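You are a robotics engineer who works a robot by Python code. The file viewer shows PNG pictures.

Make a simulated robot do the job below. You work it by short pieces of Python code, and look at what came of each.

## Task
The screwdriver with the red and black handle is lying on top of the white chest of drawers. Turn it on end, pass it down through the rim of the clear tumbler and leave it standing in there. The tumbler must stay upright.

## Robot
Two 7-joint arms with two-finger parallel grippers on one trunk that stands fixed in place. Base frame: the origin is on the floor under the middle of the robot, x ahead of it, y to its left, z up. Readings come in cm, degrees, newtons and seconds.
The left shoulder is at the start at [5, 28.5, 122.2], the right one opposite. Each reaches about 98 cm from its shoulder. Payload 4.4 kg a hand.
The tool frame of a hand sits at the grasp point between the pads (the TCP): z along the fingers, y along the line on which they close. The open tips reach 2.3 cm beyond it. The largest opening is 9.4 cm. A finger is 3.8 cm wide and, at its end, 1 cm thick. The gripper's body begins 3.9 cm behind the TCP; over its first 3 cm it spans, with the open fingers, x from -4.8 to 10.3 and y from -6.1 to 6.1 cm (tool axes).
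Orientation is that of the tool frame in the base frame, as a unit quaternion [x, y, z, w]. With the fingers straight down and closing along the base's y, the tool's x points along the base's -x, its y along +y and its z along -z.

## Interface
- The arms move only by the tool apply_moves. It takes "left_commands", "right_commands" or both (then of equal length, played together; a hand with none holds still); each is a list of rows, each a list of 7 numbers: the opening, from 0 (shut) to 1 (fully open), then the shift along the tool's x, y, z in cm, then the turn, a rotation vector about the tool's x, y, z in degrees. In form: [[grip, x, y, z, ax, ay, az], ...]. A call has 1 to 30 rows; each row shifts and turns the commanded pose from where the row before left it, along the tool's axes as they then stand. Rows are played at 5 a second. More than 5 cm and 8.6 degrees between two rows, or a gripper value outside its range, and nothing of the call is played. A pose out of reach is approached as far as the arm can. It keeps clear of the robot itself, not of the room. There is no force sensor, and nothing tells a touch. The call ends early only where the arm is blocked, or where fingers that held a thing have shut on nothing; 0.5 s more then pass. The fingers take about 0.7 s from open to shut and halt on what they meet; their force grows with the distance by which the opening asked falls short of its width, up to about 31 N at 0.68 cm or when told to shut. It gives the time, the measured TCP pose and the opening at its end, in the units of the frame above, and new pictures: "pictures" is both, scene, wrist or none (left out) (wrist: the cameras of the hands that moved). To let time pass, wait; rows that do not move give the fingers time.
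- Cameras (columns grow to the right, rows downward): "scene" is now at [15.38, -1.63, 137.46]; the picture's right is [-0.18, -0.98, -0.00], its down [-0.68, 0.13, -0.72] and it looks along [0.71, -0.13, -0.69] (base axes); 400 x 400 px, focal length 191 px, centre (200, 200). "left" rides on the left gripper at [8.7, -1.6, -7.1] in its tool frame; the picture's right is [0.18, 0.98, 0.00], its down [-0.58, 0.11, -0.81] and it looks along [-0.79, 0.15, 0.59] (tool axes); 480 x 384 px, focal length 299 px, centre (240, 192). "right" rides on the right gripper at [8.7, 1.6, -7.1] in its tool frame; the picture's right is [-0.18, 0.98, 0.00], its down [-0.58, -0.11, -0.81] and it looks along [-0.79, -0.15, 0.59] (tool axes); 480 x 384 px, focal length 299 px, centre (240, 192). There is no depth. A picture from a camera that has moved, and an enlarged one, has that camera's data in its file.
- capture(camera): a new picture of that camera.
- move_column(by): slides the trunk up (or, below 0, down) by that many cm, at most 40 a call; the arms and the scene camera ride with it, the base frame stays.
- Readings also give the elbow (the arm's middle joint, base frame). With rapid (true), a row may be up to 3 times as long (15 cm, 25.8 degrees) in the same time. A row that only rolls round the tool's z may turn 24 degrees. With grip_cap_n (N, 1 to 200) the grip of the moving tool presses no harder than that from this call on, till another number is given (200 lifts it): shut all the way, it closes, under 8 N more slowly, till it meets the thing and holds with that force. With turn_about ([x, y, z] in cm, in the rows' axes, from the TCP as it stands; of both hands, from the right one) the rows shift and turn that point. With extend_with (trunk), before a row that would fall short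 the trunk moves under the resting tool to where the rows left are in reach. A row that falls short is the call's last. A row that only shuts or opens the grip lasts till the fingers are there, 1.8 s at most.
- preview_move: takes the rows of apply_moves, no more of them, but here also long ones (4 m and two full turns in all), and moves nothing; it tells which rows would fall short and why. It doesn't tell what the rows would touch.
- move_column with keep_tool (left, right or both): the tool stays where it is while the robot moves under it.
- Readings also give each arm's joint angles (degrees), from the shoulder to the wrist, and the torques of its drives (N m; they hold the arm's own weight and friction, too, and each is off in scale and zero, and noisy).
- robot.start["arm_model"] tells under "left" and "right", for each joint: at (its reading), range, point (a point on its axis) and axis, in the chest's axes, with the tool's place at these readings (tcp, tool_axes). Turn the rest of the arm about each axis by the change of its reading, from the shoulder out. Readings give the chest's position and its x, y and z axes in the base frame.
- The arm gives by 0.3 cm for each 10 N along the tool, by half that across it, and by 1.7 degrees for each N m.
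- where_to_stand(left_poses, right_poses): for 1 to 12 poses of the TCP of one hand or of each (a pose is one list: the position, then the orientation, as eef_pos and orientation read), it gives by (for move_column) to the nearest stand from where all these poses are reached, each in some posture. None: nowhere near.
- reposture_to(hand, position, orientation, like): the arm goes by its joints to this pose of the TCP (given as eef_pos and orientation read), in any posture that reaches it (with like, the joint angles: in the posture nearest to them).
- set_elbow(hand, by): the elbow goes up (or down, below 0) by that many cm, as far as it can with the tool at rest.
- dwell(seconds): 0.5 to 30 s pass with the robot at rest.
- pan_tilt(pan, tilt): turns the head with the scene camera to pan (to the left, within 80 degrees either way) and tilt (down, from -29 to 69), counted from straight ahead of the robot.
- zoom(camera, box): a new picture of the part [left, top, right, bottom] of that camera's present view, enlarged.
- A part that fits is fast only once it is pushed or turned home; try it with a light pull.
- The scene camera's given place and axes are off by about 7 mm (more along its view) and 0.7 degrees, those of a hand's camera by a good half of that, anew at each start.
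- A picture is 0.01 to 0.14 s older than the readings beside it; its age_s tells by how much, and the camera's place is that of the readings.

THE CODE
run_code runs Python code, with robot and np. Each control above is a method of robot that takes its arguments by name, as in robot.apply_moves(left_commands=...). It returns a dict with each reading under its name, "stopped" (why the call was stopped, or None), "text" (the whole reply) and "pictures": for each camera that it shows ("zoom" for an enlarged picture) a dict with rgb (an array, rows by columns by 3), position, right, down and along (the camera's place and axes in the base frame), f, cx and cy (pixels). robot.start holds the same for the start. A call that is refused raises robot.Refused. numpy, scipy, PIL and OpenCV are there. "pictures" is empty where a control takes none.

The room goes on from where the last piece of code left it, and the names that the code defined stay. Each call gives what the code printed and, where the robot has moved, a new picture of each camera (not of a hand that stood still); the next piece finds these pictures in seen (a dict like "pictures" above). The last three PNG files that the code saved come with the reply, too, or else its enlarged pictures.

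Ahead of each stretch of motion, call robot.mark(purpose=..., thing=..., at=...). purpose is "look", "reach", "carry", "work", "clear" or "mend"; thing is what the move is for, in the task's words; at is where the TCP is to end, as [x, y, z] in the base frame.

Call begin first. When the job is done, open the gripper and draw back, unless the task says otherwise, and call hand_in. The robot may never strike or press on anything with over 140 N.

Request:
begin()

```text
The code runs in /workdir/runs/start0.
clock: 0.0
left_eef_pos: [54.31, 17.02, 134.23]
left_orientation: [0.0, 1.0, -0.002, 0.002]
left_gripper_width: 9.41
left_joint angles: [105.9, 33.1, -70.9, 95.9, 107.6, -115.2, 69.1]
left_joint torques: [26.65, -1.6, 10.46, -3.46, 0.03, -0.22, -0.15]
left_elbow: [39.78, 49.78, 132.72]
right_eef_pos: [38.97, -18.47, 133.53]
right_orientation: [0.0, 1.0, 0.0, 0.0]
right_gripper_width: 9.41
right_joint angles: [105.2, 40.2, -62.2, 119.3, -58.9, 115.2, -90.9]
right_joint torques: [21.61, -1.1, 7.36, -6.72, 0.12, -0.03, 0.23]
right_elbow: [36.71, -54.3, 131.72]
trunk travel left (down, up): [-30.1, 26.2]
chest position: [-0.01, 0.01, 122.2]
chest axes: [[1.0, 0.0, 0.0001], [0.0, 1.0, 0.0001], [-0.0001, -0.0001, 1.0]]
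head pan, tilt: [-10.6, 43.9]
at 0 s; pictures: scene, right, left
```

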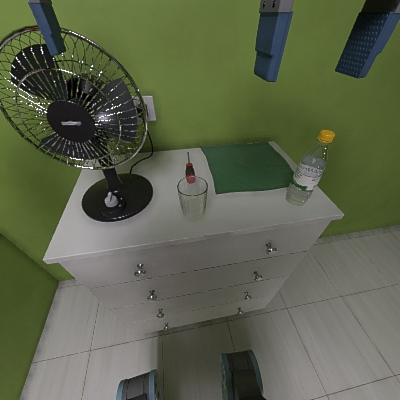

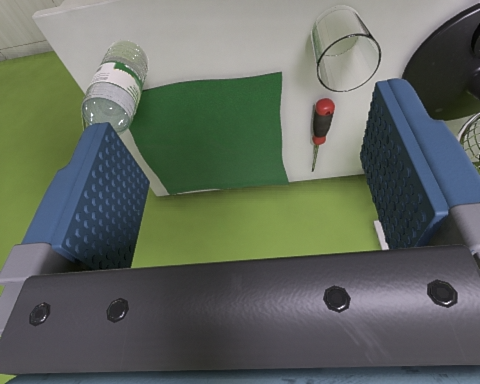

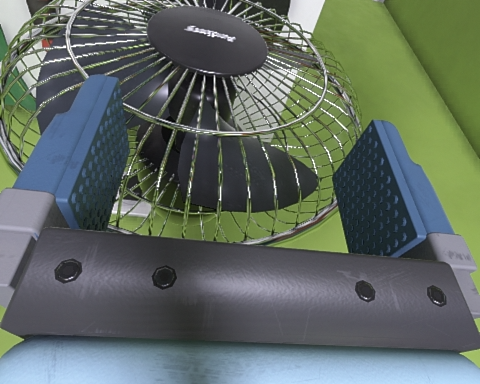

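```python
import json
from PIL import Image
print(robot.start.keys())
for k,v in robot.start['pictures'].items():
    print(k,{a:b for a,b in v.items() if a!='rgb'})
print(robot.start['arm_model'])
z1=robot.zoom(camera='scene',box=[160,145,230,225])
z2=robot.zoom(camera='right',box=[260,0,440,180])
for z in (z1,z2):
    print({a:b for a,b in z['pictures']['zoom'].items() if a!='rgb'}, z['pictures']['zoom']['rgb'].shape)
```

```text
dict_keys(['stopped', 'text', 'clock', 'left_eef_pos', 'left_orientation', 'left_gripper_width', 'left_joint angles', 'left_joint torques', 'left_elbow', 'right_eef_pos', 'right_orientation', 'right_gripper_width', 'right_joint angles', 'right_joint torques', 'right_elbow', 'trunk travel left (down, up)', 'chest position', 'chest axes', 'head pan, tilt', 'pictures', 'arm_model'])
scene {'position': array([ 15.38,  -1.63, 137.46]), 'right': array([-1.842e-01, -9.829e-01, -1.000e-04]), 'down': array([-0.6812,  0.1277, -0.7209]), 'along': array([ 0.7086, -0.1327, -0.693 ]), 'f': 191.0, 'cx': 200.0, 'cy': 200.0, 'age_s': 0.035}
right {'position': array([ 30.45, -16.99, 140.69]), 'right': array([0.1819, 0.9833, 0.0017]), 'down': array([ 0.5821, -0.1091,  0.8058]), 'along': array([ 0.7925, -0.1456, -0.5922]), 'f': 298.9, 'cx': 240.0, 'cy': 192.0, 'age_s': 0.018}
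left {'position': array([ 45.7 ,  15.33, 141.39]), 'right': array([-0.1832,  0.9831, -0.0029]), 'down': array([0.5779, 0.1102, 0.8086]), 'along': array([ 0.7953,  0.1464, -0.5884]), 'f': 298.9, 'cx': 240.0, 'cy': 192.0, 'age_s': 0.015}
{'left': {'at': [105.88, 33.05, -70.92, 95.9, 107.57, -115.15, 69.09], 'range': [[-66.0, 170.0], [-23.0, 147.0], [-147.0, 147.0], [2.0, 144.0], [-164.0, 164.0], [-115.0, 115.0], [-172.0, 172.0]], 'point': [[5.01, 20.95, 0.0], [5.01, 28.51, 0.0], [15.17, 35.38, 2.89], [39.68, 49.83, 10.53], [45.49, 39.95, 16.58], [54.23, 16.99, 28.26], [54.25, 16.97, 22.76]], 'axis': [[0.0, -1.0, 0.0001], [-0.2735, 0.0001, 0.9619], [-0.8062, -0.5454, -0.2292], [0.43, -0.274, -0.8603], [-0.3214, 0.844, -0.4295], [-0.9341, -0.3569, -0.0023], [-0.0039, 0.0038, 1.0]], 'slides': [False, False, False, False, False, False, False], 'tcp': [54.29, 16.93, 12.06], 'tool_axes': [[-1.0, 0.0, -0.0039], [0.0, 1.0, -0.0038], [0.0039, -0.0038, -1.0]]}, 'right': {'at': [105.2, 40.25, -62.2, 119.27, -58.86, 115.16, -90.92], 'range': [[-66.0, 170.0], [-23.0, 147.0], [-147.0, 147.0], [2.0, 144.0], [-164.0, 164.0], [-115.0, 115.0], [-172.0, 172.0]], 'point': [[5.01, -20.93, 0.0], [5.01, -28.49, 0.0], [14.29, -36.63, 2.52], [36.81, -54.28, 9.6], [38.7, -43.16, 15.98], [39.09, -18.55, 27.55], [39.09, -18.55, 22.05]], 'axis': [[0.0, -1.0, 0.0001], [0.262, -0.0001, -0.9651], [0.7366, -0.6461, 0.2], [-0.5226, -0.3559, 0.7748], [0.0144, 0.9049, 0.4254], [-0.9999, 0.0158, 0.0003], [-0.0003, 0.0002, -1.0]], 'slides': [False, False, False, False, False, False, False], 'tcp': [39.08, -18.54, 11.35], 'tool_axes': [[-1.0, -0.0002, 0.0003], [-0.0002, 1.0, 0.0002], [-0.0003, 0.0002, -1.0]]}}
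{'position': array([ 15.38,  -1.63, 137.46]), 'right': array([-1.842e-01, -9.829e-01, -1.000e-04]), 'down': array([-0.6812,  0.1277, -0.7209]), 'along': array([ 0.7086, -0.1327, -0.693 ]), 'f': 954.9, 'cx': 225.0, 'cy': 275.0, 'age_s': 0.035} (400, 400, 3)
{'position': array([ 30.45, -16.99, 140.69]), 'right': array([0.1819, 0.9833, 0.0017]), 'down': array([ 0.5821, -0.1091,  0.8058]), 'along': array([ 0.7925, -0.1456, -0.5922]), 'f': 637.7, 'cx': 5.3, 'cy': 409.6, 'age_s': 0.018} (384, 480, 3)
at 0 s; pictures: 002_zoom.png, 003_zoom.png
```

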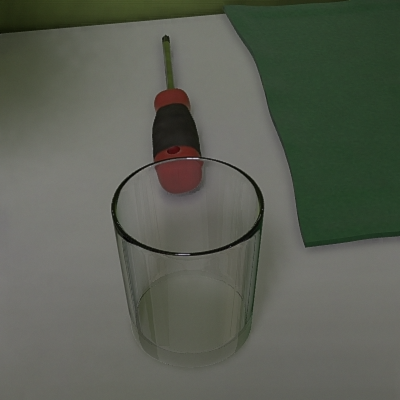

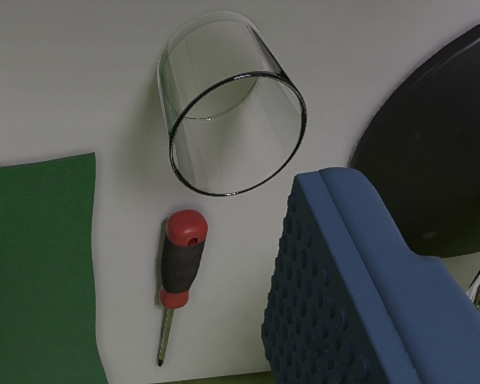

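```python
def ray(c,u,v):
    d=np.array(c['along'])+np.array(c['right'])*(u-c['cx'])/c['f']+np.array(c['down'])*(v-c['cy'])/c['f']
    return np.array(c['position'],float),d/np.linalg.norm(d)
def tri(*rs):
    A=np.zeros((3,3));b=np.zeros(3)
    for o,d in rs:
        M=np.eye(3)-np.outer(d,d);A+=M;b+=M@o
    p=np.linalg.solve(A,b)
    return p,[round(float(np.linalg.norm(np.cross(p-o,d))),2) for o,d in rs]
def proj(c,p):
    q=np.array(p,float)-c['position']
    z=q@c['along']
    return np.stack([c['cx']+c['f']*(q@c['right'])/z,c['cy']+c['f']*(q@c['down'])/z],-1)
def onz(c,u,v,z):
    o,d=ray(c,u,v);return o+d*(z-o[2])/d[2]
S=z1['pictures']['zoom'];Rr=z2['pictures']['zoom']
print('tip',tri(ray(S,165.5,36),ray(Rr,160,365)))
print('hole',tri(ray(S,173,150),ray(Rr,192,241)))
print('neck',tri(ray(S,170,90),ray(Rr,171,308)))
print('cloth corner',tri(ray(S,305,246),ray(Rr,95,153)))
zs=[robot.zoom(camera='scene',box=[170,148,212,190]),robot.zoom(camera='scene',box=[168,172,220,224]),robot.zoom(camera='right',box=[275,92,375,177]),robot.zoom(camera='right',box=[285,0,405,96])]
zs=[z['pictures']['zoom'] for z in zs]
for i,z in enumerate(zs):
    print({a:b for a,b in z.items() if a in('f','cx','cy')},z['rgb'].shape)
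    im=Image.fromarray(z['rgb']);im=im.resize((im.width*2,im.height*2),Image.LANCZOS).point(lambda x:min(255,int(x*1.7)));im.save(f'z{i}.png')
```

```text
tip (array([84.09645671, -9.93615997, 97.48254023]), [0.48, 0.48])
hole (array([66.31455645, -7.93013574, 99.38144503]), [0.36, 0.36])
neck (array([75.15854703, -9.07654276, 98.1329499 ]), [0.52, 0.52])
cloth corner (array([ 58.76977244, -15.09531989,  96.49303307]), [0.18, 0.18])
{'f': 1818.8, 'cx': 285.7, 'cy': 495.2} (400, 400, 3)
{'f': 1469.1, 'cx': 246.2, 'cy': 215.4} (400, 400, 3)
{'f': 1350.5, 'cx': -144.0, 'cy': 451.8} (384, 480, 3)
{'f': 1195.8, 'cx': -180.0, 'cy': 768.0} (384, 480, 3)
at 0 s; pictures: z1.png, z2.png, z3.png
```

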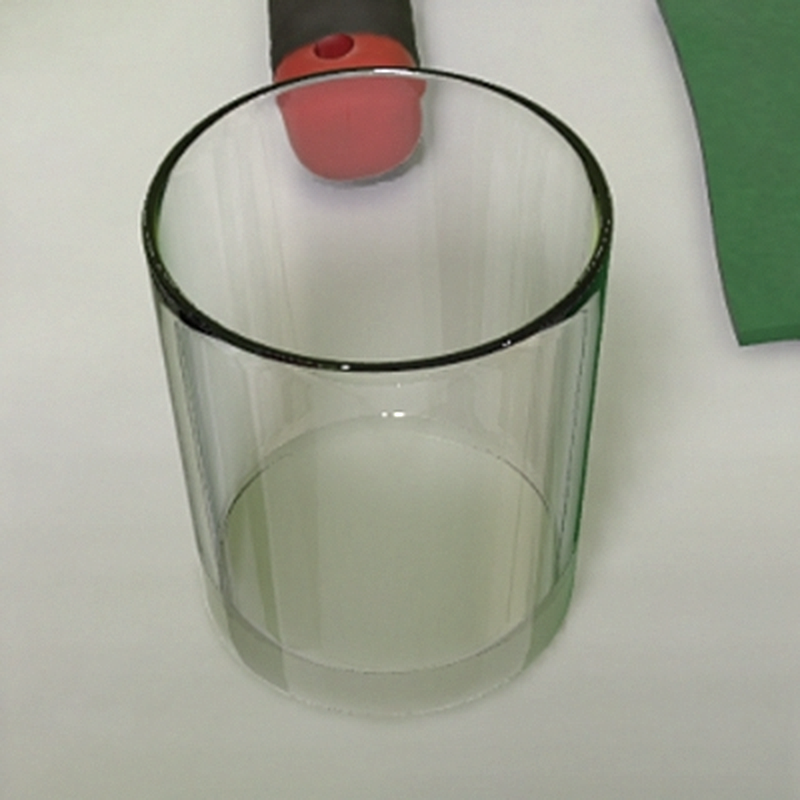

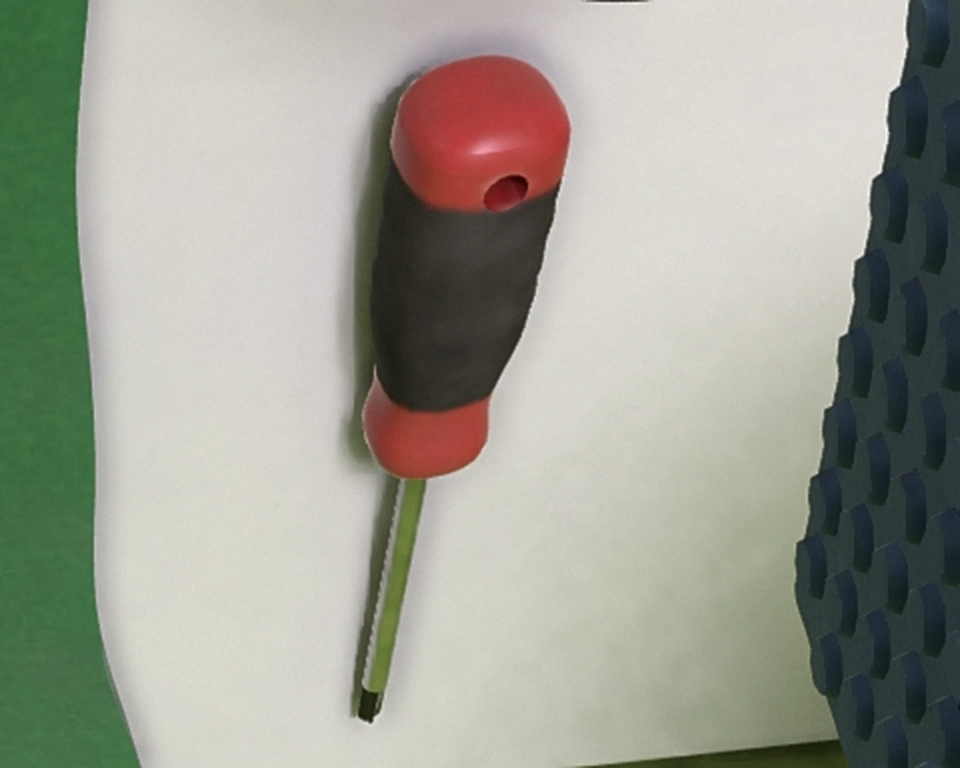

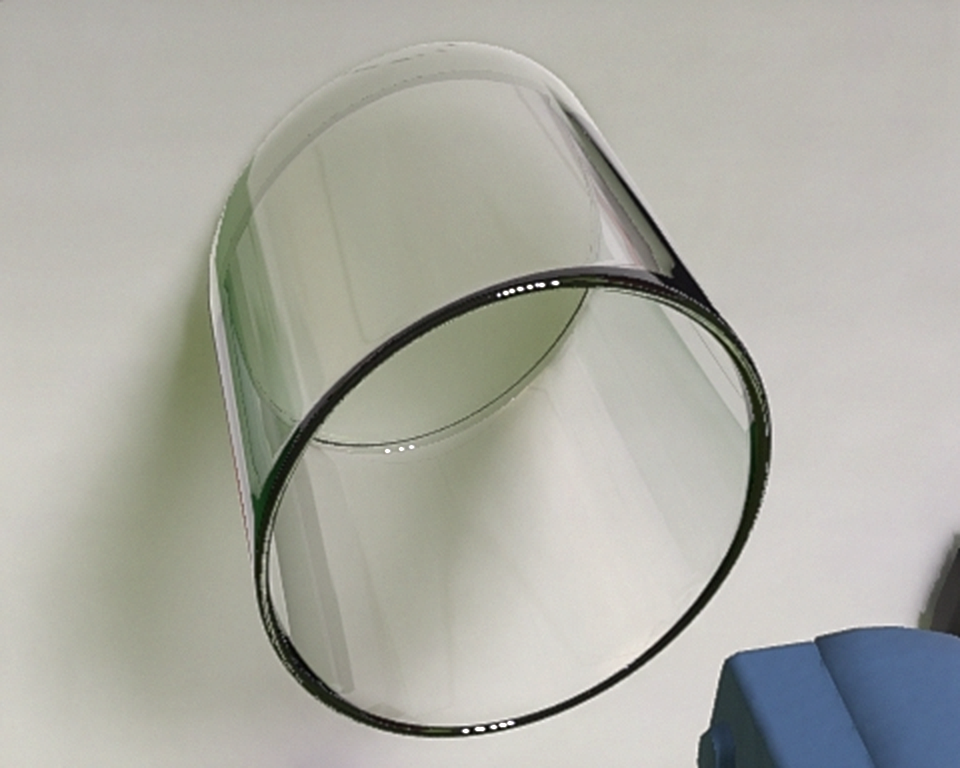

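```python
from scipy.optimize import least_squares
from scipy.spatial.transform import Rotation as Rot
def fitcirc(obs,x0):
    def res(x):
        r=[]
        for c,pts in obs:
            for u,v in pts:
                p=onz(c,u,v,x[2]);r.append(np.hypot(p[0]-x[0],p[1]-x[1])-x[3])
        return r
    s=least_squares(res,x0);return s.x.round(2),np.round(s.fun,2)
rimS=np.array([(141,225),(380,66),(614,222),(370,372),(200,329),(560,322),(213,111),(550,115)])/2
rimR=np.array([(254,570),(560,267),(772,440),(450,737),(330,385),(720,315),(660,655),(310,697)])/2
print(fitcirc([(zs[1],rimS),(zs[3],rimR)],[55,-7,107,4]))
flS=np.array([(218,560),(390,673),(563,545),(500,462),(250,487),(285,649)])/2
flR=np.array([(370,446),(500,398),(585,298),(480,78),(320,130),(232,300)])/2
print(fitcirc([(zs[1],flS),(zs[3],flR)],[55,-7,98,4]))
zc=[robot.zoom(camera='scene',box=[260,120,360,230]),robot.zoom(camera='right',box=[20,0,300,224]),robot.zoom(camera='scene',box=[0,20,200,270])]
zc=[z['pictures']['zoom'] for z in zc]
for i,z in enumerate(zc):
    print({a:b for a,b in z.items() if a in('f','cx','cy')},z['rgb'].shape)
    im=Image.fromarray(z['rgb']);im=im.resize((im.width*2,im.height*2),Image.LANCZOS).point(lambda x:min(255,int(x*1.5)));im.save(f'z{i}.png')
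```

```text
(array([ 53.85,  -7.03, 105.26,   4.04]), array([ 0.19,  0.23, -0.18, -0.1 ,  0.15, -0.07,  0.3 , -0.07,  0.09,
        0.12, -0.27, -0.21,  0.23, -0.1 , -0.28, -0.02]))
(array([53.88, -6.98, 96.93,  3.24]), array([ 0.16, -0.17, -0.05, -0.08,  0.15, -0.05,  0.  , -0.12, -0.1 ,
        0.01,  0.14,  0.09]))
{'f': 694.5, 'cx': -200.0, 'cy': 290.9} (400, 400, 3)
{'f': 512.5, 'cx': 377.1, 'cy': 329.1} (384, 480, 3)
{'f': 305.6, 'cx': 320.0, 'cy': 288.0} (400, 400, 3)
at 0 s; pictures: z0.png, z1.png, z2.png
```

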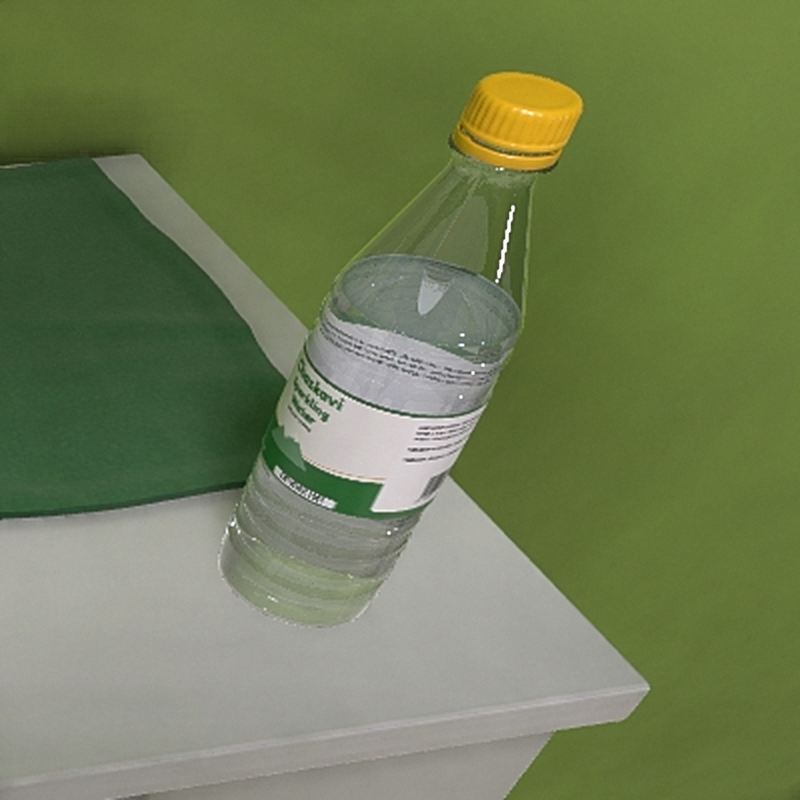

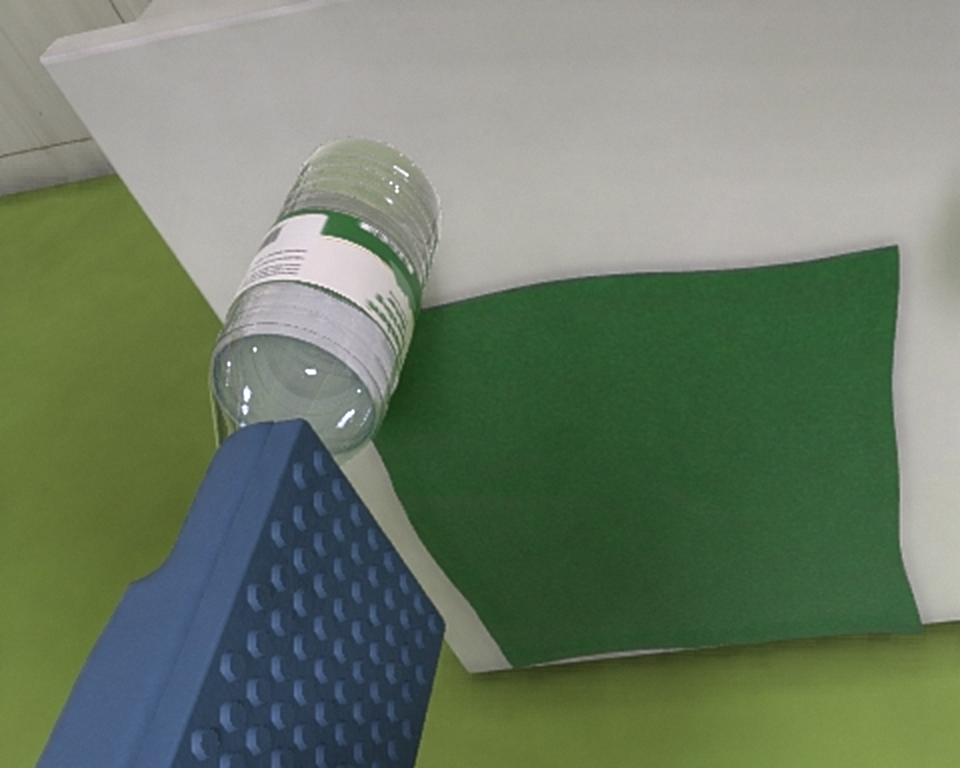

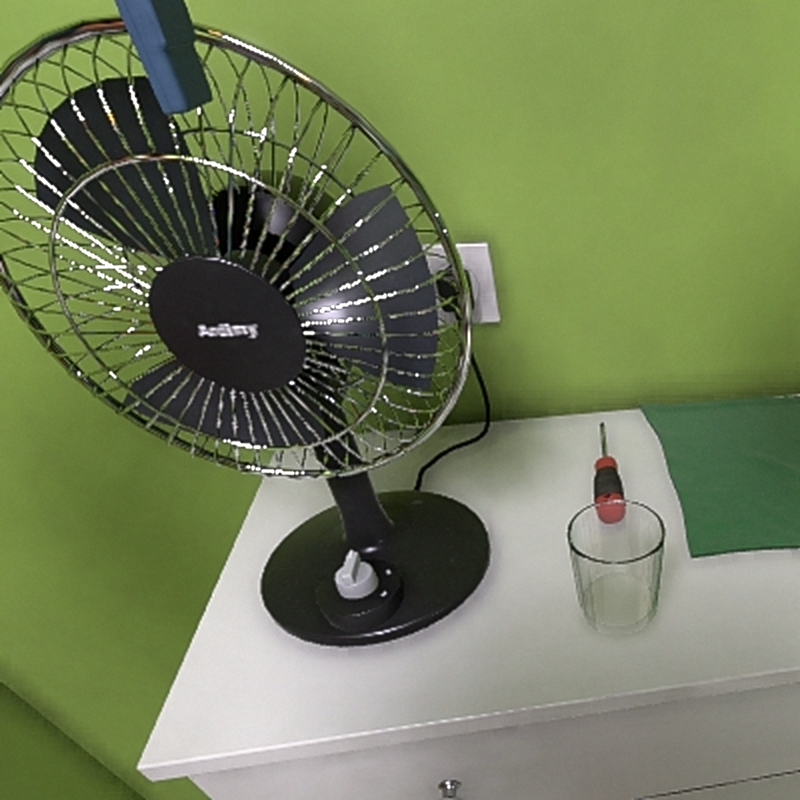

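```python
def pert(c,x):
    R=Rot.from_rotvec(np.radians(x[3:6])).as_matrix()
    d=dict(c);d['position']=np.array(c['position'])+x[:3]
    for k in('right','down','along'):d[k]=R@c[k]
    return d
M={'tip':((S,165.5,35.5),(zs[2],367/2,721/2)),
'hole':((zs[1],333/2,46/2),(zs[2],505/2,193/2)),
'cloth':((zs[1],740/2,345/2),(zc[1],899/2,245/2)),
'cFR':((zc[0],650/2,688/2),(zc[1],42/2,62/2)),
'cBR':((zc[0],140/2,154/2),(zc[1],469/2,673/2)),
'clothBR':((zc[0],90/2,158/2),(zc[1],513/2,667/2)),
'clothBL':((S,223,6),(zc[1],922/2,633/2)),
'label':((zc[0],383/2,483/2),(zc[1],327/2,213/2))}
def res(x):
    r=[]
    for i,(k,(a,b)) in enumerate(M.items()):
        p=x[12+3*i:15+3*i]
        for (c,u,v),xx in((a,x[:6]),(b,x[6:12])):
            r+=list((proj(pert(c,xx),p)-[u,v])/c['f']/0.0012)
    n=12+3*len(M)
    for j,(A,B) in enumerate(((rimS,rimR),(flS,flR))):
        cx,cy=x[n:n+2];z,rr=x[n+2+2*j:n+4+2*j]
        for c,pts in((pert(zs[1],x[:6]),A),(pert(zs[3],x[6:12]),B)):
            for u,v in pts:
                p=onz(c,u,v,z);r.append((np.hypot(p[0]-cx,p[1]-cy)-rr)/0.1)
    r+=list(x[:3]/0.5)+list(x[3:6]/0.45)+list(x[6:9]/0.28)+list(x[9:12]/0.27)
    return r
x0=np.concatenate([np.zeros(12)]+[tri(ray(*a),ray(*b))[0] for a,b in M.values()]+[[53.9,-7,105.3,4,97,3.2]])
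s=least_squares(res,x0);x=s.x
sd=np.sqrt(np.diag(np.linalg.inv(s.jac.T@s.jac)))
print(x[:12].round(2),s.cost)
for i,k in enumerate(M):print(k,x[12+3*i:15+3*i].round(2),sd[12+3*i:15+3*i].round(2))
print(x[-6:].round(2),sd[-6:].round(2))
XS,XR=x[:6].copy(),x[6:12].copy()
L=robot.start['pictures']['left']
print('fan logo',tri(ray(pert(zc[2],XS),228/2,331/2),ray(L,209,35)))
zt=95.5
for n,(u,v) in dict(fbL=(262,585),fbR=(490,550),fbF=(370,643),FL=(138,768),glassfront=(615,634)).items():print(n,onz(pert(zc[2],XS),u/2,v/2,zt).round(1))
for u,v in((472,330),(440,420),(440,220),(330,475),(100,20)):
    o,d=ray(pert(zc[2],XS),u/2,v/2);print([ (o+d*(X-o[0])/d[0]).round(1) for X in (55,58,62)])
```

```text
[ 0.34  0.   -0.55  0.06  0.45 -0.03 -0.11 -0.    0.17 -0.19 -0.09  0.04] 9.280356826579506
tip [86.94 -9.97 95.15] [2.05 0.39 1.55]
hole [67.63 -7.86 97.75] [1.29 0.36 1.33]
cloth [ 59.83 -15.26  94.67] [1.05 0.33 1.4 ]
cFR [ 45.01 -51.21  93.74] [0.65 1.22 1.44]
cBR [ 90.78 -50.96  94.32] [2.64 1.61 1.89]
clothBR [ 89.72 -46.84  95.  ] [2.51 1.41 1.81]
clothBL [ 91.19 -15.71  95.  ] [2.27 0.41 1.61]
label [ 48.62 -37.01 103.97] [0.7  0.76 1.09]
[ 54.63  -6.91 103.92   4.14  95.5    3.31] [0.86 0.35 1.08 0.12 1.33 0.1 ]
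fan logo (array([ 55.22371735,  15.27152388, 122.2396741 ]), [0.23, 0.23])
fbL [62.8 26.2 95.5]
fbR [63.9  4.8 95.5]
fbF [53.5 15.2 95.5]
FL [44.4 30.4 95.5]
glassfront [50.6 -5.9 95.5]
[array([ 55. ,   1.6, 121.2]), array([ 58. ,   1.9, 120. ]), array([ 62. ,   2.2, 118.5])]
[array([ 55. ,   4.9, 115.3]), array([ 58. ,   5.4, 113.7]), array([ 62. ,   6.1, 111.5])]
[array([ 55. ,   2.2, 127.4]), array([ 58. ,   2.5, 126.7]), array([ 62. ,   2.9, 125.7])]
[array([ 55. ,  13.3, 111.9]), array([ 58. ,  14.4, 109.9]), array([ 62. ,  15.9, 107.4])]
[array([ 55. ,  14.7, 135.6]), array([ 58. ,  15.9, 135.5]), array([ 62. ,  17.6, 135.4])]
at 0 s; pictures: none, as the robot has not moved
```

```python
zt=94.6
cS=pert(zc[0],XS)
b=onz(pert(zc[1],XR),372/2,198/2,zt+0.5);print('bottle base',b, onz(cS,295/2,570/2,zt+0.5))
o,d=ray(cS,532/2,93/2)
t=((b-o)[:2]@d[:2])/(d[:2]@d[:2]);print('cap',o+t*d)
c=pert(zs[2],XR)
for n,(l,r,z) in dict(butt=((392,130),(570,130),1.7),mid=((372,280),(540,280),1.6),belly=((372,330),(525,330),1.55),neck=((376,385),(490,398),1.5),collar=((363,420),(489,432),1.4),sh=((399,482),(426,482),1.3),tip=((362,690),(384,692),0.9)).items():
    a=onz(c,l[0]/2,l[1]/2,zt+z);bb=onz(c,r[0]/2,r[1]/2,zt+z);print(n,((a+bb)/2).round(2),abs(a-bb).round(2))
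def Rdown(yaw,pitch=0):
    # tool x along +x (yaw), z down; pitch>0 swings fingers forward
    R0=np.array([[1,0,0],[0,-1,0],[0,0,-1.]])
    return Rot.from_euler('z',yaw,degrees=True)*Rot.from_euler('y',-pitch,degrees=True)*Rot.from_matrix(R0)
def rows_from(p0,R0,poses,grips):
    rows=[];p=np.array(p0,float);R=R0
    for (pp,RR),g in zip(poses,grips):
        rows.append([float(g)]+list(R.inv().apply(np.array(pp)-p))+list(np.degrees((R.inv()*RR).as_rotvec())))
        p=np.array(pp,float);R=RR
    return rows
p0=robot.start['right_eef_pos'];R0=Rot.from_quat(robot.start['right_orientation'])
poses=[([52,-17,127],Rdown(90)),([72,-10,110],Rdown(-5)),([75,-9,97.5],Rdown(-5)),([70,-11,112],Rdown(-5,10)),([54,-7,120],Rdown(10,90)),([54,-7,106],Rdown(10,75))]
r=robot.preview_move(right_commands=rows_from(p0,R0,poses,[1]*6));print(r)
print(robot.where_to_stand(right_poses=[list(p)+list(R.as_quat()) for p,R in poses]))
```

```text
bottle base [ 52.69359603 -39.39031684  95.1       ] [ 52.93493605 -39.37371264  95.1       ]
cap [ 52.71758847 -39.36679479 116.76767799]
butt [67.14 -8.14 96.3 ] [0.64 3.51 0.  ]
mid [71.11 -8.47 96.2 ] [0.64 3.51 0.  ]
belly [72.55 -8.57 96.15] [0.6  3.27 0.  ]
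neck [74.38 -8.83 96.1 ] [0.86 2.51 0.  ]
collar [75.52 -8.93 96.  ] [0.89 2.82 0.  ]
sh [77.38 -9.18 95.9 ] [0.11 0.62 0.  ]
tip [85.26 -9.92 95.5 ] [0.18 0.56 0.  ]
{'stopped': None, 'text': 'every row is in reach', 'every row is in reach': '', 'pictures': {}}
{'stopped': None, 'text': 'by: 0.0', 'by': 0.0, 'pictures': {}}
at 0 s; pictures: scene
```

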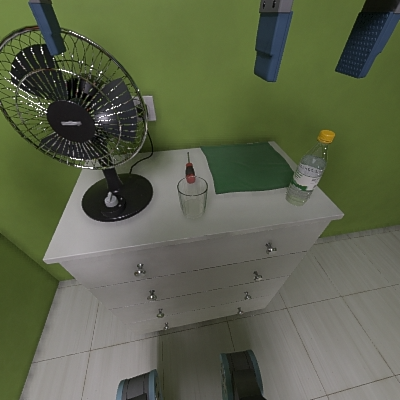

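```python
AM=robot.start['arm_model']['right']
def fk(q,zc_=122.2):
    R=np.eye(3);t=np.zeros(3);pts=[]
    for i in range(7):
        p=np.array(AM['point'][i]);a=np.array(AM['axis'][i]);a=a/np.linalg.norm(a)
        pts.append(R@p+t)
        Ri=Rot.from_rotvec(a*np.radians(q[i]-AM['at'][i])).as_matrix()
        t=t+R@(p-Ri@p);R=R@Ri
    off=np.array([0,0,zc_])
    return R@np.array(AM['tcp'])+t+off,Rot.from_matrix(R@np.array(AM['tool_axes']).T),np.array(pts)+off
lo,hi=np.array(AM['range']).T
def ik(p,R,q0,zc_,w=0.02):
    def f(q):
        a,b,_=fk(q,zc_);return np.r_[a-p,np.degrees((b.inv()*R).as_rotvec())*0.5,w*(q-q0)]
    s=least_squares(f,np.clip(q0,lo+.01,hi-.01),bounds=(lo,hi));return s.x,np.abs(s.fun[:6]).max()
from scipy.spatial.transform import Slerp
def segd(a,b):
    P=a+np.linspace(0,1,30)[:,None]*(b-a);zz=np.linspace(95,117,23);B=np.c_[np.full(23,52.7),np.full(23,-39.4),zz];rad=np.interp(zz,[95,109,114,117],[3.3,3.3,1.6,1.6])
    return (np.linalg.norm(P[:,None]-B[None],axis=2)-rad).min()
for up in (0,12,18,22):
    q=np.array(AM['at']);pp,RR=np.array(p0),R0
    for u in np.linspace(0,up,6):q,e=ik(pp,RR,q,122.2+u)
    print('up',up)
    for p,R in poses:
        sl=Slerp([0,1],Rot.concatenate([RR,R]));m=99
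        for t in np.linspace(0,1,7)[1:]:
            q,e=ik(pp+(np.array(p)-pp)*t,sl(t),q,122.2+up);P=fk(q,122.2+up)[2];m=min(m,segd(P[1],P[3]),segd(P[3],P[5]))
        pp,RR=np.array(p),R
        print(p,q.round(0),round(e,2),P[3].round(0),round(m,1))
```

```text
up 0
[52, -17, 127] [106.  38. -80. 106. -72. 105. -19.] 0.01 [ 38. -53. 132.] 19.9
[72, -10, 110] [ 96.  18. -94.  70. -84.  90.  56.] 0.01 [ 45. -40. 126.] 8.9
[75, -9, 97.5] [ 87.  13. -97.  60. -89.  81.  51.] 0.0 [ 46. -36. 120.] 5.5
[70, -11, 112] [ 99.  23. -95.  81. -91.  85.  63.] 0.0 [ 44. -43. 128.] 5.3
[54, -7, 120] [ 136.   10. -138.  130. -164.   82.  142.] 0.36 [ 35. -35. 151.] 11.5
[54, -7, 106] [ 126.    1. -147.  127. -164.   77.  152.] 0.0 [ 40. -28. 146.] 25.1
up 12
[52, -17, 127] [ 92.  40. -80. 112. -84. 100. -17.] 0.01 [ 38. -54. 136.] 22.0
[72, -10, 110] [ 81.  18. -87.  69. -98.  88.  56.] 0.01 [ 45. -40. 128.] 10.6
[75, -9, 97.5] [  74.   10.  -90.   52. -101.   78.   48.] 0.01 [ 45. -34. 122.] 8.3
[70, -11, 112] [  83.   23.  -88.   81. -105.   84.   63.] 0.0 [ 44. -43. 129.] 8.0
[54, -7, 120] [ 126.   -4. -147.  126. -164.   92.  156.] 1.59 [ 40. -24. 157.] 12.0
[54, -7, 106] [ 109.   -2. -147.  118. -164.   85.  150.] 2.33 [ 45. -26. 146.] 26.4
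up 18
[52, -17, 127] [ 85.  40. -80. 113. -91.  98. -18.] 0.01 [ 38. -54. 138.] 23.0
[72, -10, 110] [  74.   17.  -83.   66. -105.   86.   54.] 0.01 [ 44. -39. 129.] 12.0
[75, -9, 97.5] [  67.    7.  -85.   45. -107.   76.   44.] 0.01 [ 44. -32. 124.] 10.6
[70, -11, 112] [  75.   23.  -84.   79. -112.   83.   62.] 0.01 [ 43. -43. 130.] 9.9
[54, -7, 120] [ 117.   -5. -147.  122. -164.   97.  155.] 2.74 [ 43. -23. 158.] 12.6
[54, -7, 106] [ 101.   -3. -147.  112. -164.   86.  148.] 3.54 [ 46. -25. 147.] 27.2
up 22
[52, -17, 127] [ 80.  40. -80. 113. -95.  96. -18.] 0.01 [ 38. -54. 139.] 23.7
[72, -10, 110] [  70.   16.  -80.   64. -109.   85.   52.] 0.01 [ 44. -38. 130.] 13.1
[75, -9, 97.5] [  64.    4.  -82.   38. -111.   73.   40.] 0.02 [ 43. -30. 126.] 12.3
[70, -11, 112] [  70.   22.  -82.   77. -117.   82.   60.] 0.01 [ 43. -42. 131.] 11.4
[54, -7, 120] [ 111.   -6. -147.  119. -164.   99.  154.] 3.58 [ 44. -23. 158.] 13.2
[54, -7, 106] [  96.   -3. -147.  108. -164.   87.  147.] 4.36 [ 47. -25. 147.] 27.8
at 0 s; pictures: none, as the robot has not moved
```

```python
def sim(poses,up,verbose=True):
    q=np.array(AM['at']);pp,RR=np.array(p0),R0
    for u in np.linspace(0,up,6):q,e=ik(pp,RR,q,122.2+u)
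    for p,R in poses:
        sl=Slerp([0,1],Rot.concatenate([RR,R]));m=99
        for t in np.linspace(0,1,7)[1:]:
            q,e=ik(pp+(np.array(p)-pp)*t,sl(t),q,122.2+up);P=fk(q,122.2+up)[2];m=min(m,segd(P[1],P[3]),segd(P[3],P[5]))
        pp,RR=np.array(p),R
        print('  ',p,q.round(0),round(e,2),P[3].round(0),round(m,1))
for up in (10,18):
  for yaw in (20,45,70):
    print(up,yaw)
    poses=[([54,-17,127],Rdown(90)),([75,-9,97.5],Rdown(-5,-15)),([70,-11,114],Rdown(0,5)),([54,-7,119],Rdown(yaw,68)),([55,-6,106],Rdown(yaw,50))]
    sim(poses,up)
```

```text
10 20
   [54, -17, 127] [ 95.  39. -80. 108. -83. 101. -20.] 0.01 [ 39. -53. 135.] 21.1
   [75, -9, 97.5] [ 76.   4. -90.  38. -89.  90.  38.] 0.04 [ 46. -30. 122.] 8.0
   [70, -11, 114] [ 87.  23. -88.  79. -97.  87.  56.] 0.01 [ 44. -43. 130.] 8.5
   [54, -7, 119] [  96.   35. -107.  128. -164.   70.   96.] 0.77 [ 40. -51. 135.] 12.7
   [55, -6, 106] [  92.   28. -117.  119. -157.   62.   99.] 0.0 [ 43. -47. 133.] 13.4
10 45
   [54, -17, 127] [ 95.  39. -80. 108. -83. 101. -20.] 0.01 [ 39. -53. 135.] 21.1
   [75, -9, 97.5] [ 76.   4. -90.  38. -89.  90.  38.] 0.04 [ 46. -30. 122.] 8.0
   [70, -11, 114] [ 87.  23. -88.  79. -97.  87.  56.] 0.01 [ 44. -43. 130.] 8.5
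   [54, -7, 119] [  73.   45.  -83.  127. -155.   43.   58.] 0.02 [ 35. -57. 123.] 12.4
   [55, -6, 106] [  71.   39.  -93.  117. -147.   46.   51.] 0.0 [ 37. -53. 121.] 10.6
10 70
   [54, -17, 127] [ 95.  39. -80. 108. -83. 101. -20.] 0.01 [ 39. -53. 135.] 21.1
   [75, -9, 97.5] [ 76.   4. -90.  38. -89.  90.  38.] 0.04 [ 46. -30. 122.] 8.0
   [70, -11, 114] [ 87.  23. -88.  79. -97.  87.  56.] 0.01 [ 44. -43. 130.] 8.5
   [54, -7, 119] [  74.   48.  -82.  119. -103.   24.    2.] 0.07 [ 34. -58. 124.] 11.5
   [55, -6, 106] [  72.   41.  -91.  111. -110.   33.    2.] 0.0 [ 36. -55. 122.] 8.4
18 20
   [54, -17, 127] [ 85.  39. -80. 110. -91.  98. -20.] 0.01 [ 39. -54. 138.] 22.6
   [75, -9, 97.5] [ 69.  -2. -85.  24. -97.  86.  31.] 0.11 [ 44. -25. 125.] 10.7
   [70, -11, 114] [  77.   22.  -84.   77. -106.   85.   55.] 0.01 [ 44. -42. 132.] 11.2
   [54, -7, 119] [ 120.    6. -144.  125. -164.   67.  140.] 2.33 [ 42. -32. 160.] 13.8
   [55, -6, 106] [  97.   17. -135.  113. -164.   56.  119.] 0.55 [ 45. -39. 144.] 19.9
18 45
   [54, -17, 127] [ 85.  39. -80. 110. -91.  98. -20.] 0.01 [ 39. -54. 138.] 22.6
   [75, -9, 97.5] [ 69.  -2. -85.  24. -97.  86.  31.] 0.11 [ 44. -25. 125.] 10.7
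   [70, -11, 114] [  77.   22.  -84.   77. -106.   85.   55.] 0.01 [ 44. -42. 132.] 11.2
   [54, -7, 119] [  58.   44.  -78.  123. -164.   40.   55.] 0.04 [ 32. -56. 124.] 13.5
   [55, -6, 106] [  59.   38.  -89.  111. -154.   43.   48.] 0.0 [ 35. -53. 122.] 12.1
18 70
   [54, -17, 127] [ 85.  39. -80. 110. -91.  98. -20.] 0.01 [ 39. -54. 138.] 22.6
   [75, -9, 97.5] [ 69.  -2. -85.  24. -97.  86.  31.] 0.11 [ 44. -25. 125.] 10.7
   [70, -11, 114] [  77.   22.  -84.   77. -106.   85.   55.] 0.01 [ 44. -42. 132.] 11.2
   [54, -7, 119] [  69.   47.  -87.  116. -109.   17.   -0.] 0.11 [ 33. -58. 129.] 12.8
   [55, -6, 106] [  66.   39.  -94.  106. -114.   27.    0.] 0.0 [ 36. -53. 126.] 9.4
at 0 s; pictures: none, as the robot has not moved
```

```python
robot.mark(purpose='reach',thing='screwdriver with the red and black handle',at=[75,-9,97.5])
r=robot.move_column(by=15,keep_tool='right');print(r['text'])
cur=r
```

```text
clock: 2.8
left_eef_pos: [54.23, 16.91, 149.11]
left_orientation: [0.0, 1.0, -0.002, 0.002]
left_gripper_width: 9.41
left_joint angles: [105.7, 33.1, -70.9, 96.1, 107.5, -115.1, 69.2]
left_joint torques: [27.7, -1.34, 11.16, -3.41, 0.03, -0.24, -0.13]
left_elbow: [40.1, 49.77, 147.61]
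right_eef_pos: [39.08, -18.49, 133.4]
right_orientation: [0.0, 1.0, 0.0, 0.0]
right_gripper_width: 9.41
right_joint angles: [91.3, 45.1, -69.6, 131.2, -74.9, 105.3, -91.7]
right_joint torques: [21.85, 0.51, 8.44, -4.72, 0.15, 0.05, 0.22]
right_elbow: [36.24, -56.95, 138.78]
trunk travel left (down, up): [-45.1, 11.2]
chest position: [-0.11, 0.04, 137.27]
chest axes: [[1.0, 0.0, 0.0], [0.0, 1.0, 0.0], [0.0, 0.0, 1.0]]
head pan, tilt: [-10.6, 43.9]
at 3 s; pictures: scene, left
```

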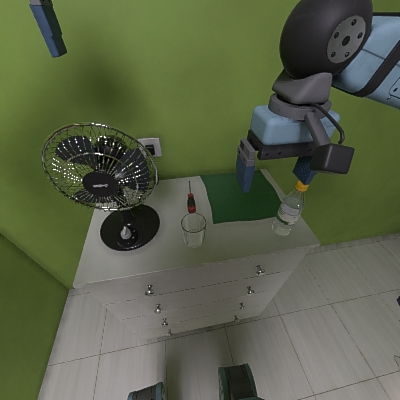

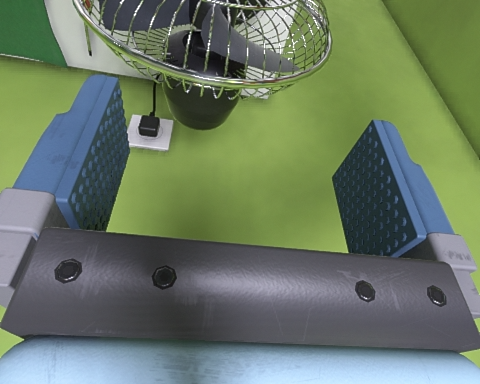

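```python
def Z(cam,box,name,gain=1.6):
    z=robot.zoom(camera=cam,box=box)['pictures']['zoom']
    im=Image.fromarray(z['rgb']);im=im.resize((im.width*2,im.height*2),Image.LANCZOS).point(lambda x:min(255,int(x*gain)));im.save(name+'.png')
    return z
S2=seen['scene'];L2=seen['left']
a1=Z('scene',[165,172,245,252],'a1')
a2=Z('left',[40,0,240,160],'a2',1.0)
a3=Z('scene',[110,115,210,215],'a3')
```

```text
at 3 s; pictures: a1.png, a2.png, a3.png
```

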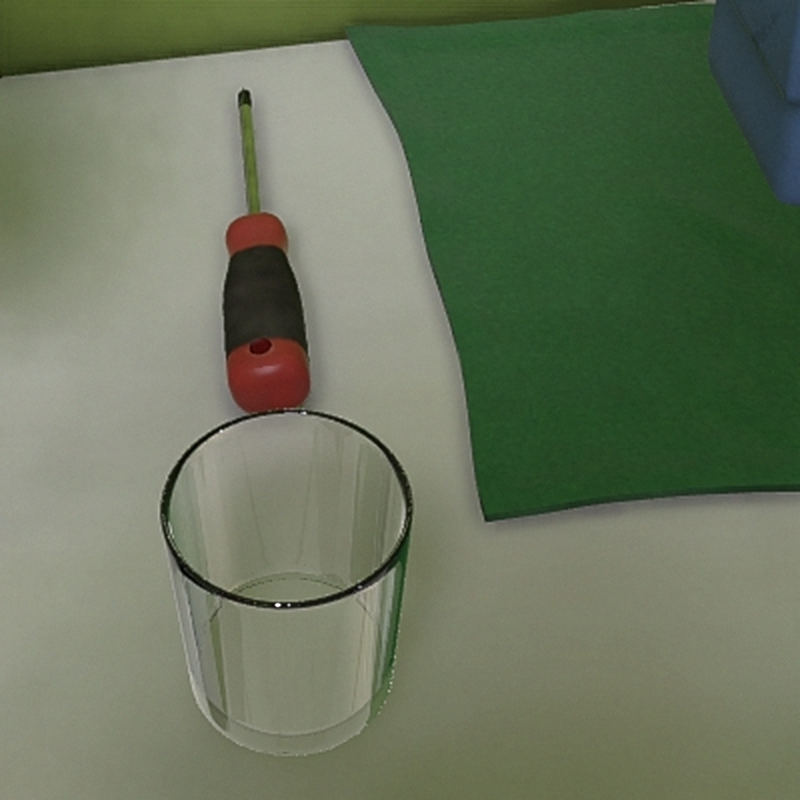

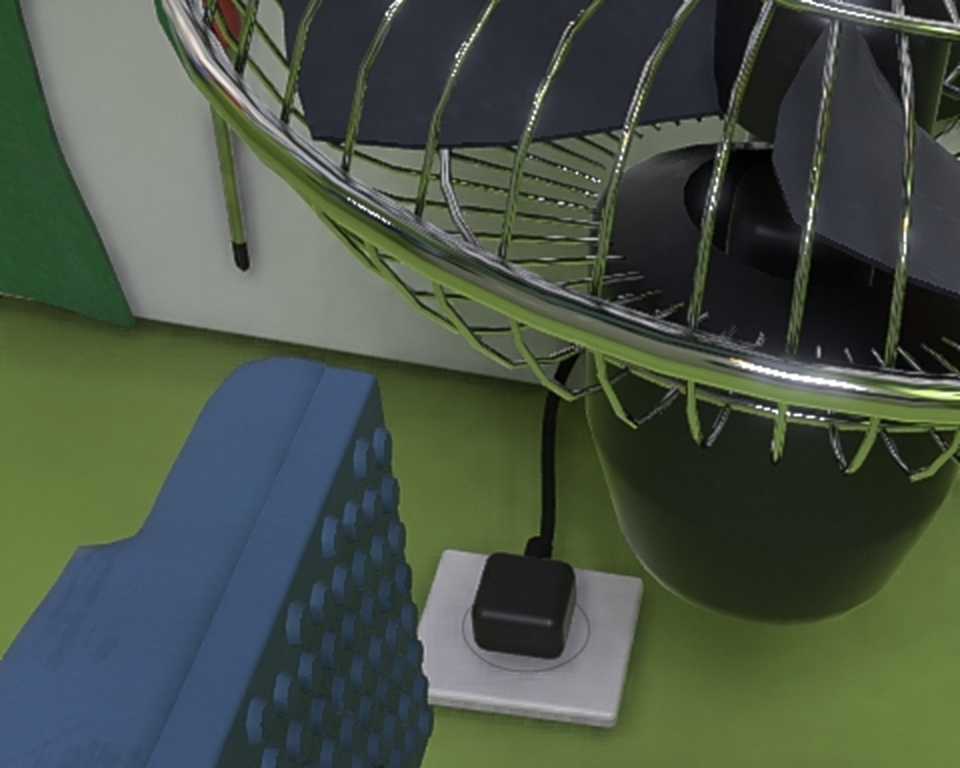

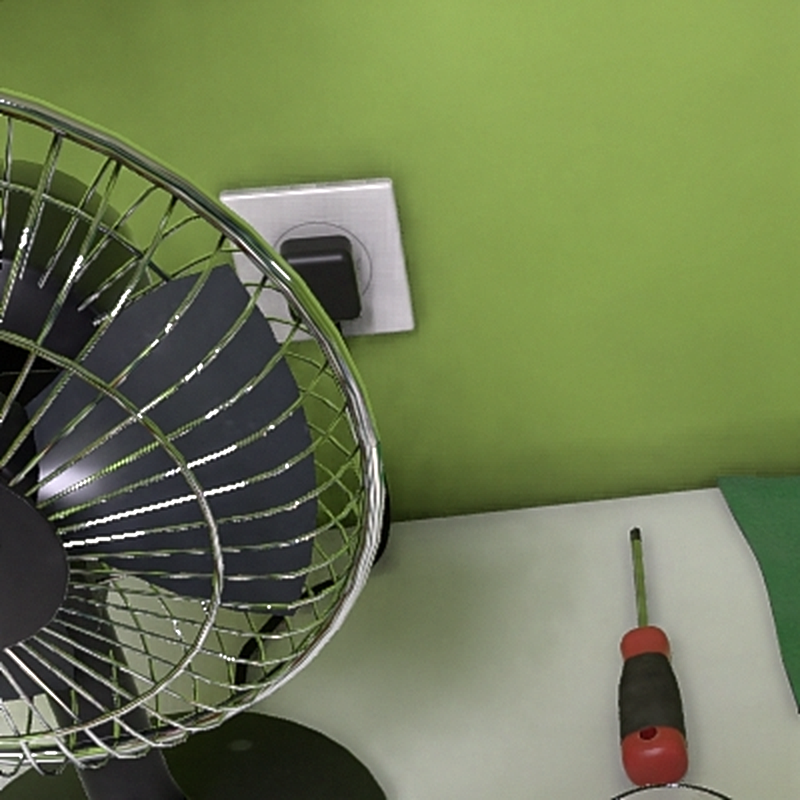

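```python
def pc(c,x):
    B=np.array([c['right'],c['down'],c['along']]).T
    B2=B@Rot.from_rotvec(np.radians(x[3:6])).as_matrix()
    d=dict(c);d['position']=np.array(c['position'])+B@x[:3]
    d['right'],d['down'],d['along']=B2.T
    return d
OBS={k:[('s',)+a,('r',)+b] for k,(a,b) in M.items()}
def add(k,cam,c,u,v):OBS.setdefault(k,[]).append((cam,c,u/2,v/2))
add('tip','s',a1,244,88);add('hole','s',a1,260,346);add('cloth','s',a1,485,520);add('clothBL','s',a1,345,28)
add('tip','l',a2,243,270);add('clothBL','l',a2,135,326)
add('sockBR','l',a2,445,550);add('sockBR','s',a3,414,331);add('sockBR','s',zc[2],500,322)
add('sockTL','l',a2,616,718);add('sockTL','s',a3,220,194)
add('logo','s',zc[2],228,331);add('logo','l',L,418,70)
RIM=[('s',zs[1],rimS),('r',zs[3],rimR),('s',a1,np.array([(160,513),(285,408),(413,507),(285,608),(205,588),(368,588)])/2)]
FLO=[('s',zs[1],flS),('r',zs[3],flR),('s',a1,np.array([(290,578),(295,736),(220,606),(362,600)])/2)]
def bundle():
    keys=[k for k in OBS if len(OBS[k])>1];n=18+3*len(keys);ci={'s':0,'r':6,'l':12}
    def res(x):
        r=[];cache={}
        def C(cam,c):
            if id(c) not in cache:cache[id(c)]=pc(c,x[ci[cam]:ci[cam]+6])
            return cache[id(c)]
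        for i,k in enumerate(keys):
            p=x[18+3*i:21+3*i]
            for cam,c,u,v in OBS[k]:
                dist=np.linalg.norm(p-c['position'])
                r+=list((proj(C(cam,c),p)-[u,v])/c['f']/np.hypot(0.0012,0.06/dist))
        for j,O in enumerate((RIM,FLO)):
            cx,cy=x[n:n+2];z,rr=x[n+2+2*j:n+4+2*j]
            for cam,c,pts in O:
                for u,v in pts:
                    p=onz(C(cam,c),u,v,z);r.append((np.hypot(p[0]-cx,p[1]-cy)-rr)/0.15)
        r+=list(x[:18]/np.array([.4,.4,.6,.4,.4,.4]+[.22,.22,.33,.23,.23,.23]*2))
        return r
    x0=np.concatenate([np.zeros(18)]+[tri(*[ray(*o[1:]) for o in OBS[k]])[0] for k in keys]+[[54,-7,104,4,96,3.2]])
    s=least_squares(res,x0,loss='soft_l1');x=s.x
    sd=np.sqrt(np.diag(np.linalg.inv(s.jac.T@s.jac)))
    print(x[:18].round(2).reshape(3,6),round(s.cost,1))
    P={}
    for i,k in enumerate(keys):P[k]=x[18+3*i:21+3*i];print(k,P[k].round(2),sd[18+3*i:21+3*i].round(2))
    print('glass',x[-6:].round(2),sd[-6:].round(2))
    return {k:x[v:v+6] for k,v in ci.items()},P,x[-6:]
X,P,G=bundle()
```

```text
[[ 0.21 -0.22  1.15 -0.74  0.08 -0.12]
 [ 0.   -0.1   0.02  0.1  -0.01 -0.13]
 [ 0.07  0.06 -0.18 -0.21 -0.25 -0.06]] 9.6
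tip [ 85.4  -10.07  95.87] [0.5  0.27 0.39]
hole [66.47 -8.02 98.59] [0.49 0.23 0.44]
cloth [ 58.83 -15.21  95.72] [0.46 0.24 0.5 ]
cFR [ 44.39 -49.85  95.09] [0.43 0.62 0.68]
cBR [ 88.81 -49.77  95.25] [1.05 0.68 0.7 ]
clothBR [ 87.82 -45.8   95.89] [0.99 0.6  0.67]
clothBL [ 89.22 -15.59  95.86] [0.55 0.29 0.42]
label [ 47.95 -36.23 104.87] [0.43 0.42 0.55]
sockBR [ 88.92   0.81 108.07] [0.52 0.26 0.4 ]
sockTL [ 88.85   9.08 116.52] [0.69 0.26 0.52]
logo [ 55.58  15.06 121.89] [0.32 0.2  0.34]
glass [ 53.8   -7.13 104.7    4.    96.54   3.22] [0.4  0.21 0.4  0.05 0.44 0.05]
at 3 s; pictures: none, as the robot has not moved
```

```python
from PIL import ImageDraw
h=Z('scene',[225,60,365,200],'h',1.5)
hc=pc(h,X['s']);im=Image.open('h.png');dr=ImageDraw.Draw(im)
pT=np.array(cur['right_eef_pos']);RT=Rot.from_quat(cur['right_orientation'])
c0=np.array([8.7,1.6,-7.1]);ri=np.array([-.18,.98,0]);dn=np.array([-.58,-.11,-.81]);al=np.array([-.79,-.15,.59])
for a in(-2.1,2.1):
  for b_ in(-2.1,2.1):
    for d_ in(0,-2.3):
        q=c0+a*ri+b_*dn+d_*al;u,v=2*proj(hc,pT+RT.apply(q));dr.ellipse([u-3,v-3,u+3,v+3],fill='red' if d_ else 'yellow')
for a in(-1.9,1.9):
  for b_ in(-4.7,4.7):
    for d_ in(2.3,-3.9):
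        u,v=2*proj(hc,pT+RT.apply([a,b_,d_]));dr.ellipse([u-3,v-3,u+3,v+3],fill='white')
im.save('h.png')
```

```text
at 3 s; pictures: h.png
```

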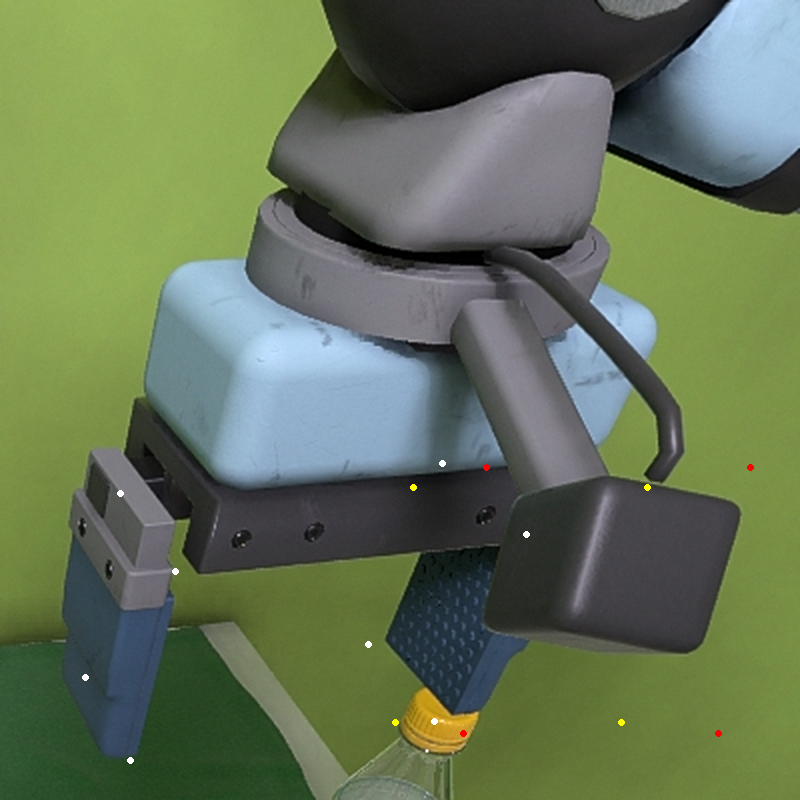

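```python
from scipy.interpolate import CubicSpline,PchipInterpolator
def prof(n,a=0.15):
    t=(np.arange(n)+.5)/n;v=np.minimum(1,np.minimum(t,1-t)/a);return np.cumsum(v)/v.sum()
def go(poses,grips,**kw):
    global cur,cmd
    rows=rows_from(cmd[0],cmd[1],poses,grips);A=np.array(rows)
    print('max step',np.linalg.norm(A[:,1:4],axis=1).max().round(2),np.linalg.norm(A[:,4:],axis=1).max().round(2))
    pv=robot.preview_move(right_commands=rows)
    if 'every row is in reach' not in pv['text']:
        print(pv['text']);return None
    cur=robot.apply_moves(right_commands=rows,**kw);cmd=(np.array(poses[-1][0],float),poses[-1][1])
    print(cur['stopped'],{k:v for k,v in cur.items() if k.startswith('right') or k in('clock','chest position')})
    print('err',(np.array(cur['right_eef_pos'])-cmd[0]).round(2),np.degrees((Rot.from_quat(cur['right_orientation'])*cmd[1].inv()).as_rotvec()).round(2))
    return cur
cmd=(np.array(cur['right_eef_pos']),Rot.from_quat(cur['right_orientation']))
def bez(P,t):
    P=[np.array(p,float) for p in P]
    while len(P)>1:P=[a*(1-t)+b*t for a,b in zip(P,P[1:])]
    return P[0]
ts=prof(26)
poses=[(bez([cmd[0],[58,-18,128],[72,-12,119],[73.5,-8.9,106.5]],t),Rdown(180-186*t)) for t in ts]
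robot.mark(purpose='reach',thing='screwdriver with the red and black handle',at=[73.6,-8.9,98.0])
go(poses,[1]*len(poses))
```

```text
max step 2.55 8.42
None {'clock': 8.4, 'right_eef_pos': [73.52, -8.97, 106.64], 'right_orientation': [0.999, -0.054, -0.001, 0.001], 'right_gripper_width': 9.41, 'right_joint angles': [76.6, 14.0, -86.9, 60.9, -101.3, 83.6, 53.3], 'right_joint torques': [33.48, 1.07, 8.6, -0.3, -0.04, -0.12, 0.14], 'right_elbow': [45.05, -36.84, 127.86], "right joints allow a turn about the tool's z of": [120.0, -220.0], 'chest position': [-0.11, 0.05, 137.25]}
err [ 0.02 -0.07  0.14] [-0.11  0.12 -0.19]
at 8 s; pictures: scene, right
```

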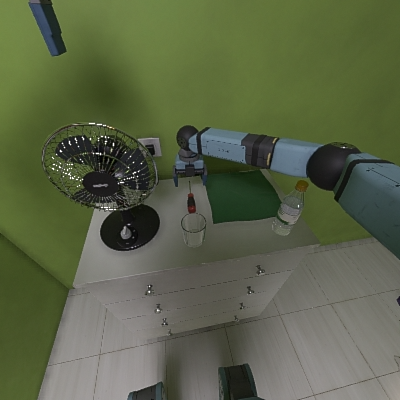

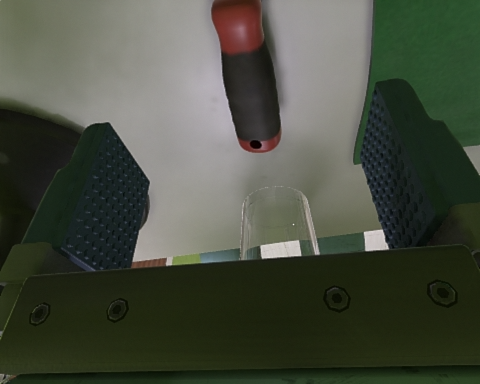

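```python
R2=seen['right']
b1=Z('right',[140,0,350,168],'b1',1.7)
b2=Z('right',[220,120,400,264],'b2',1.7)
b3=Z('scene',[150,140,240,230],'b3',1.7)
```

```text
at 8 s; pictures: b1.png, b2.png, b3.png
```

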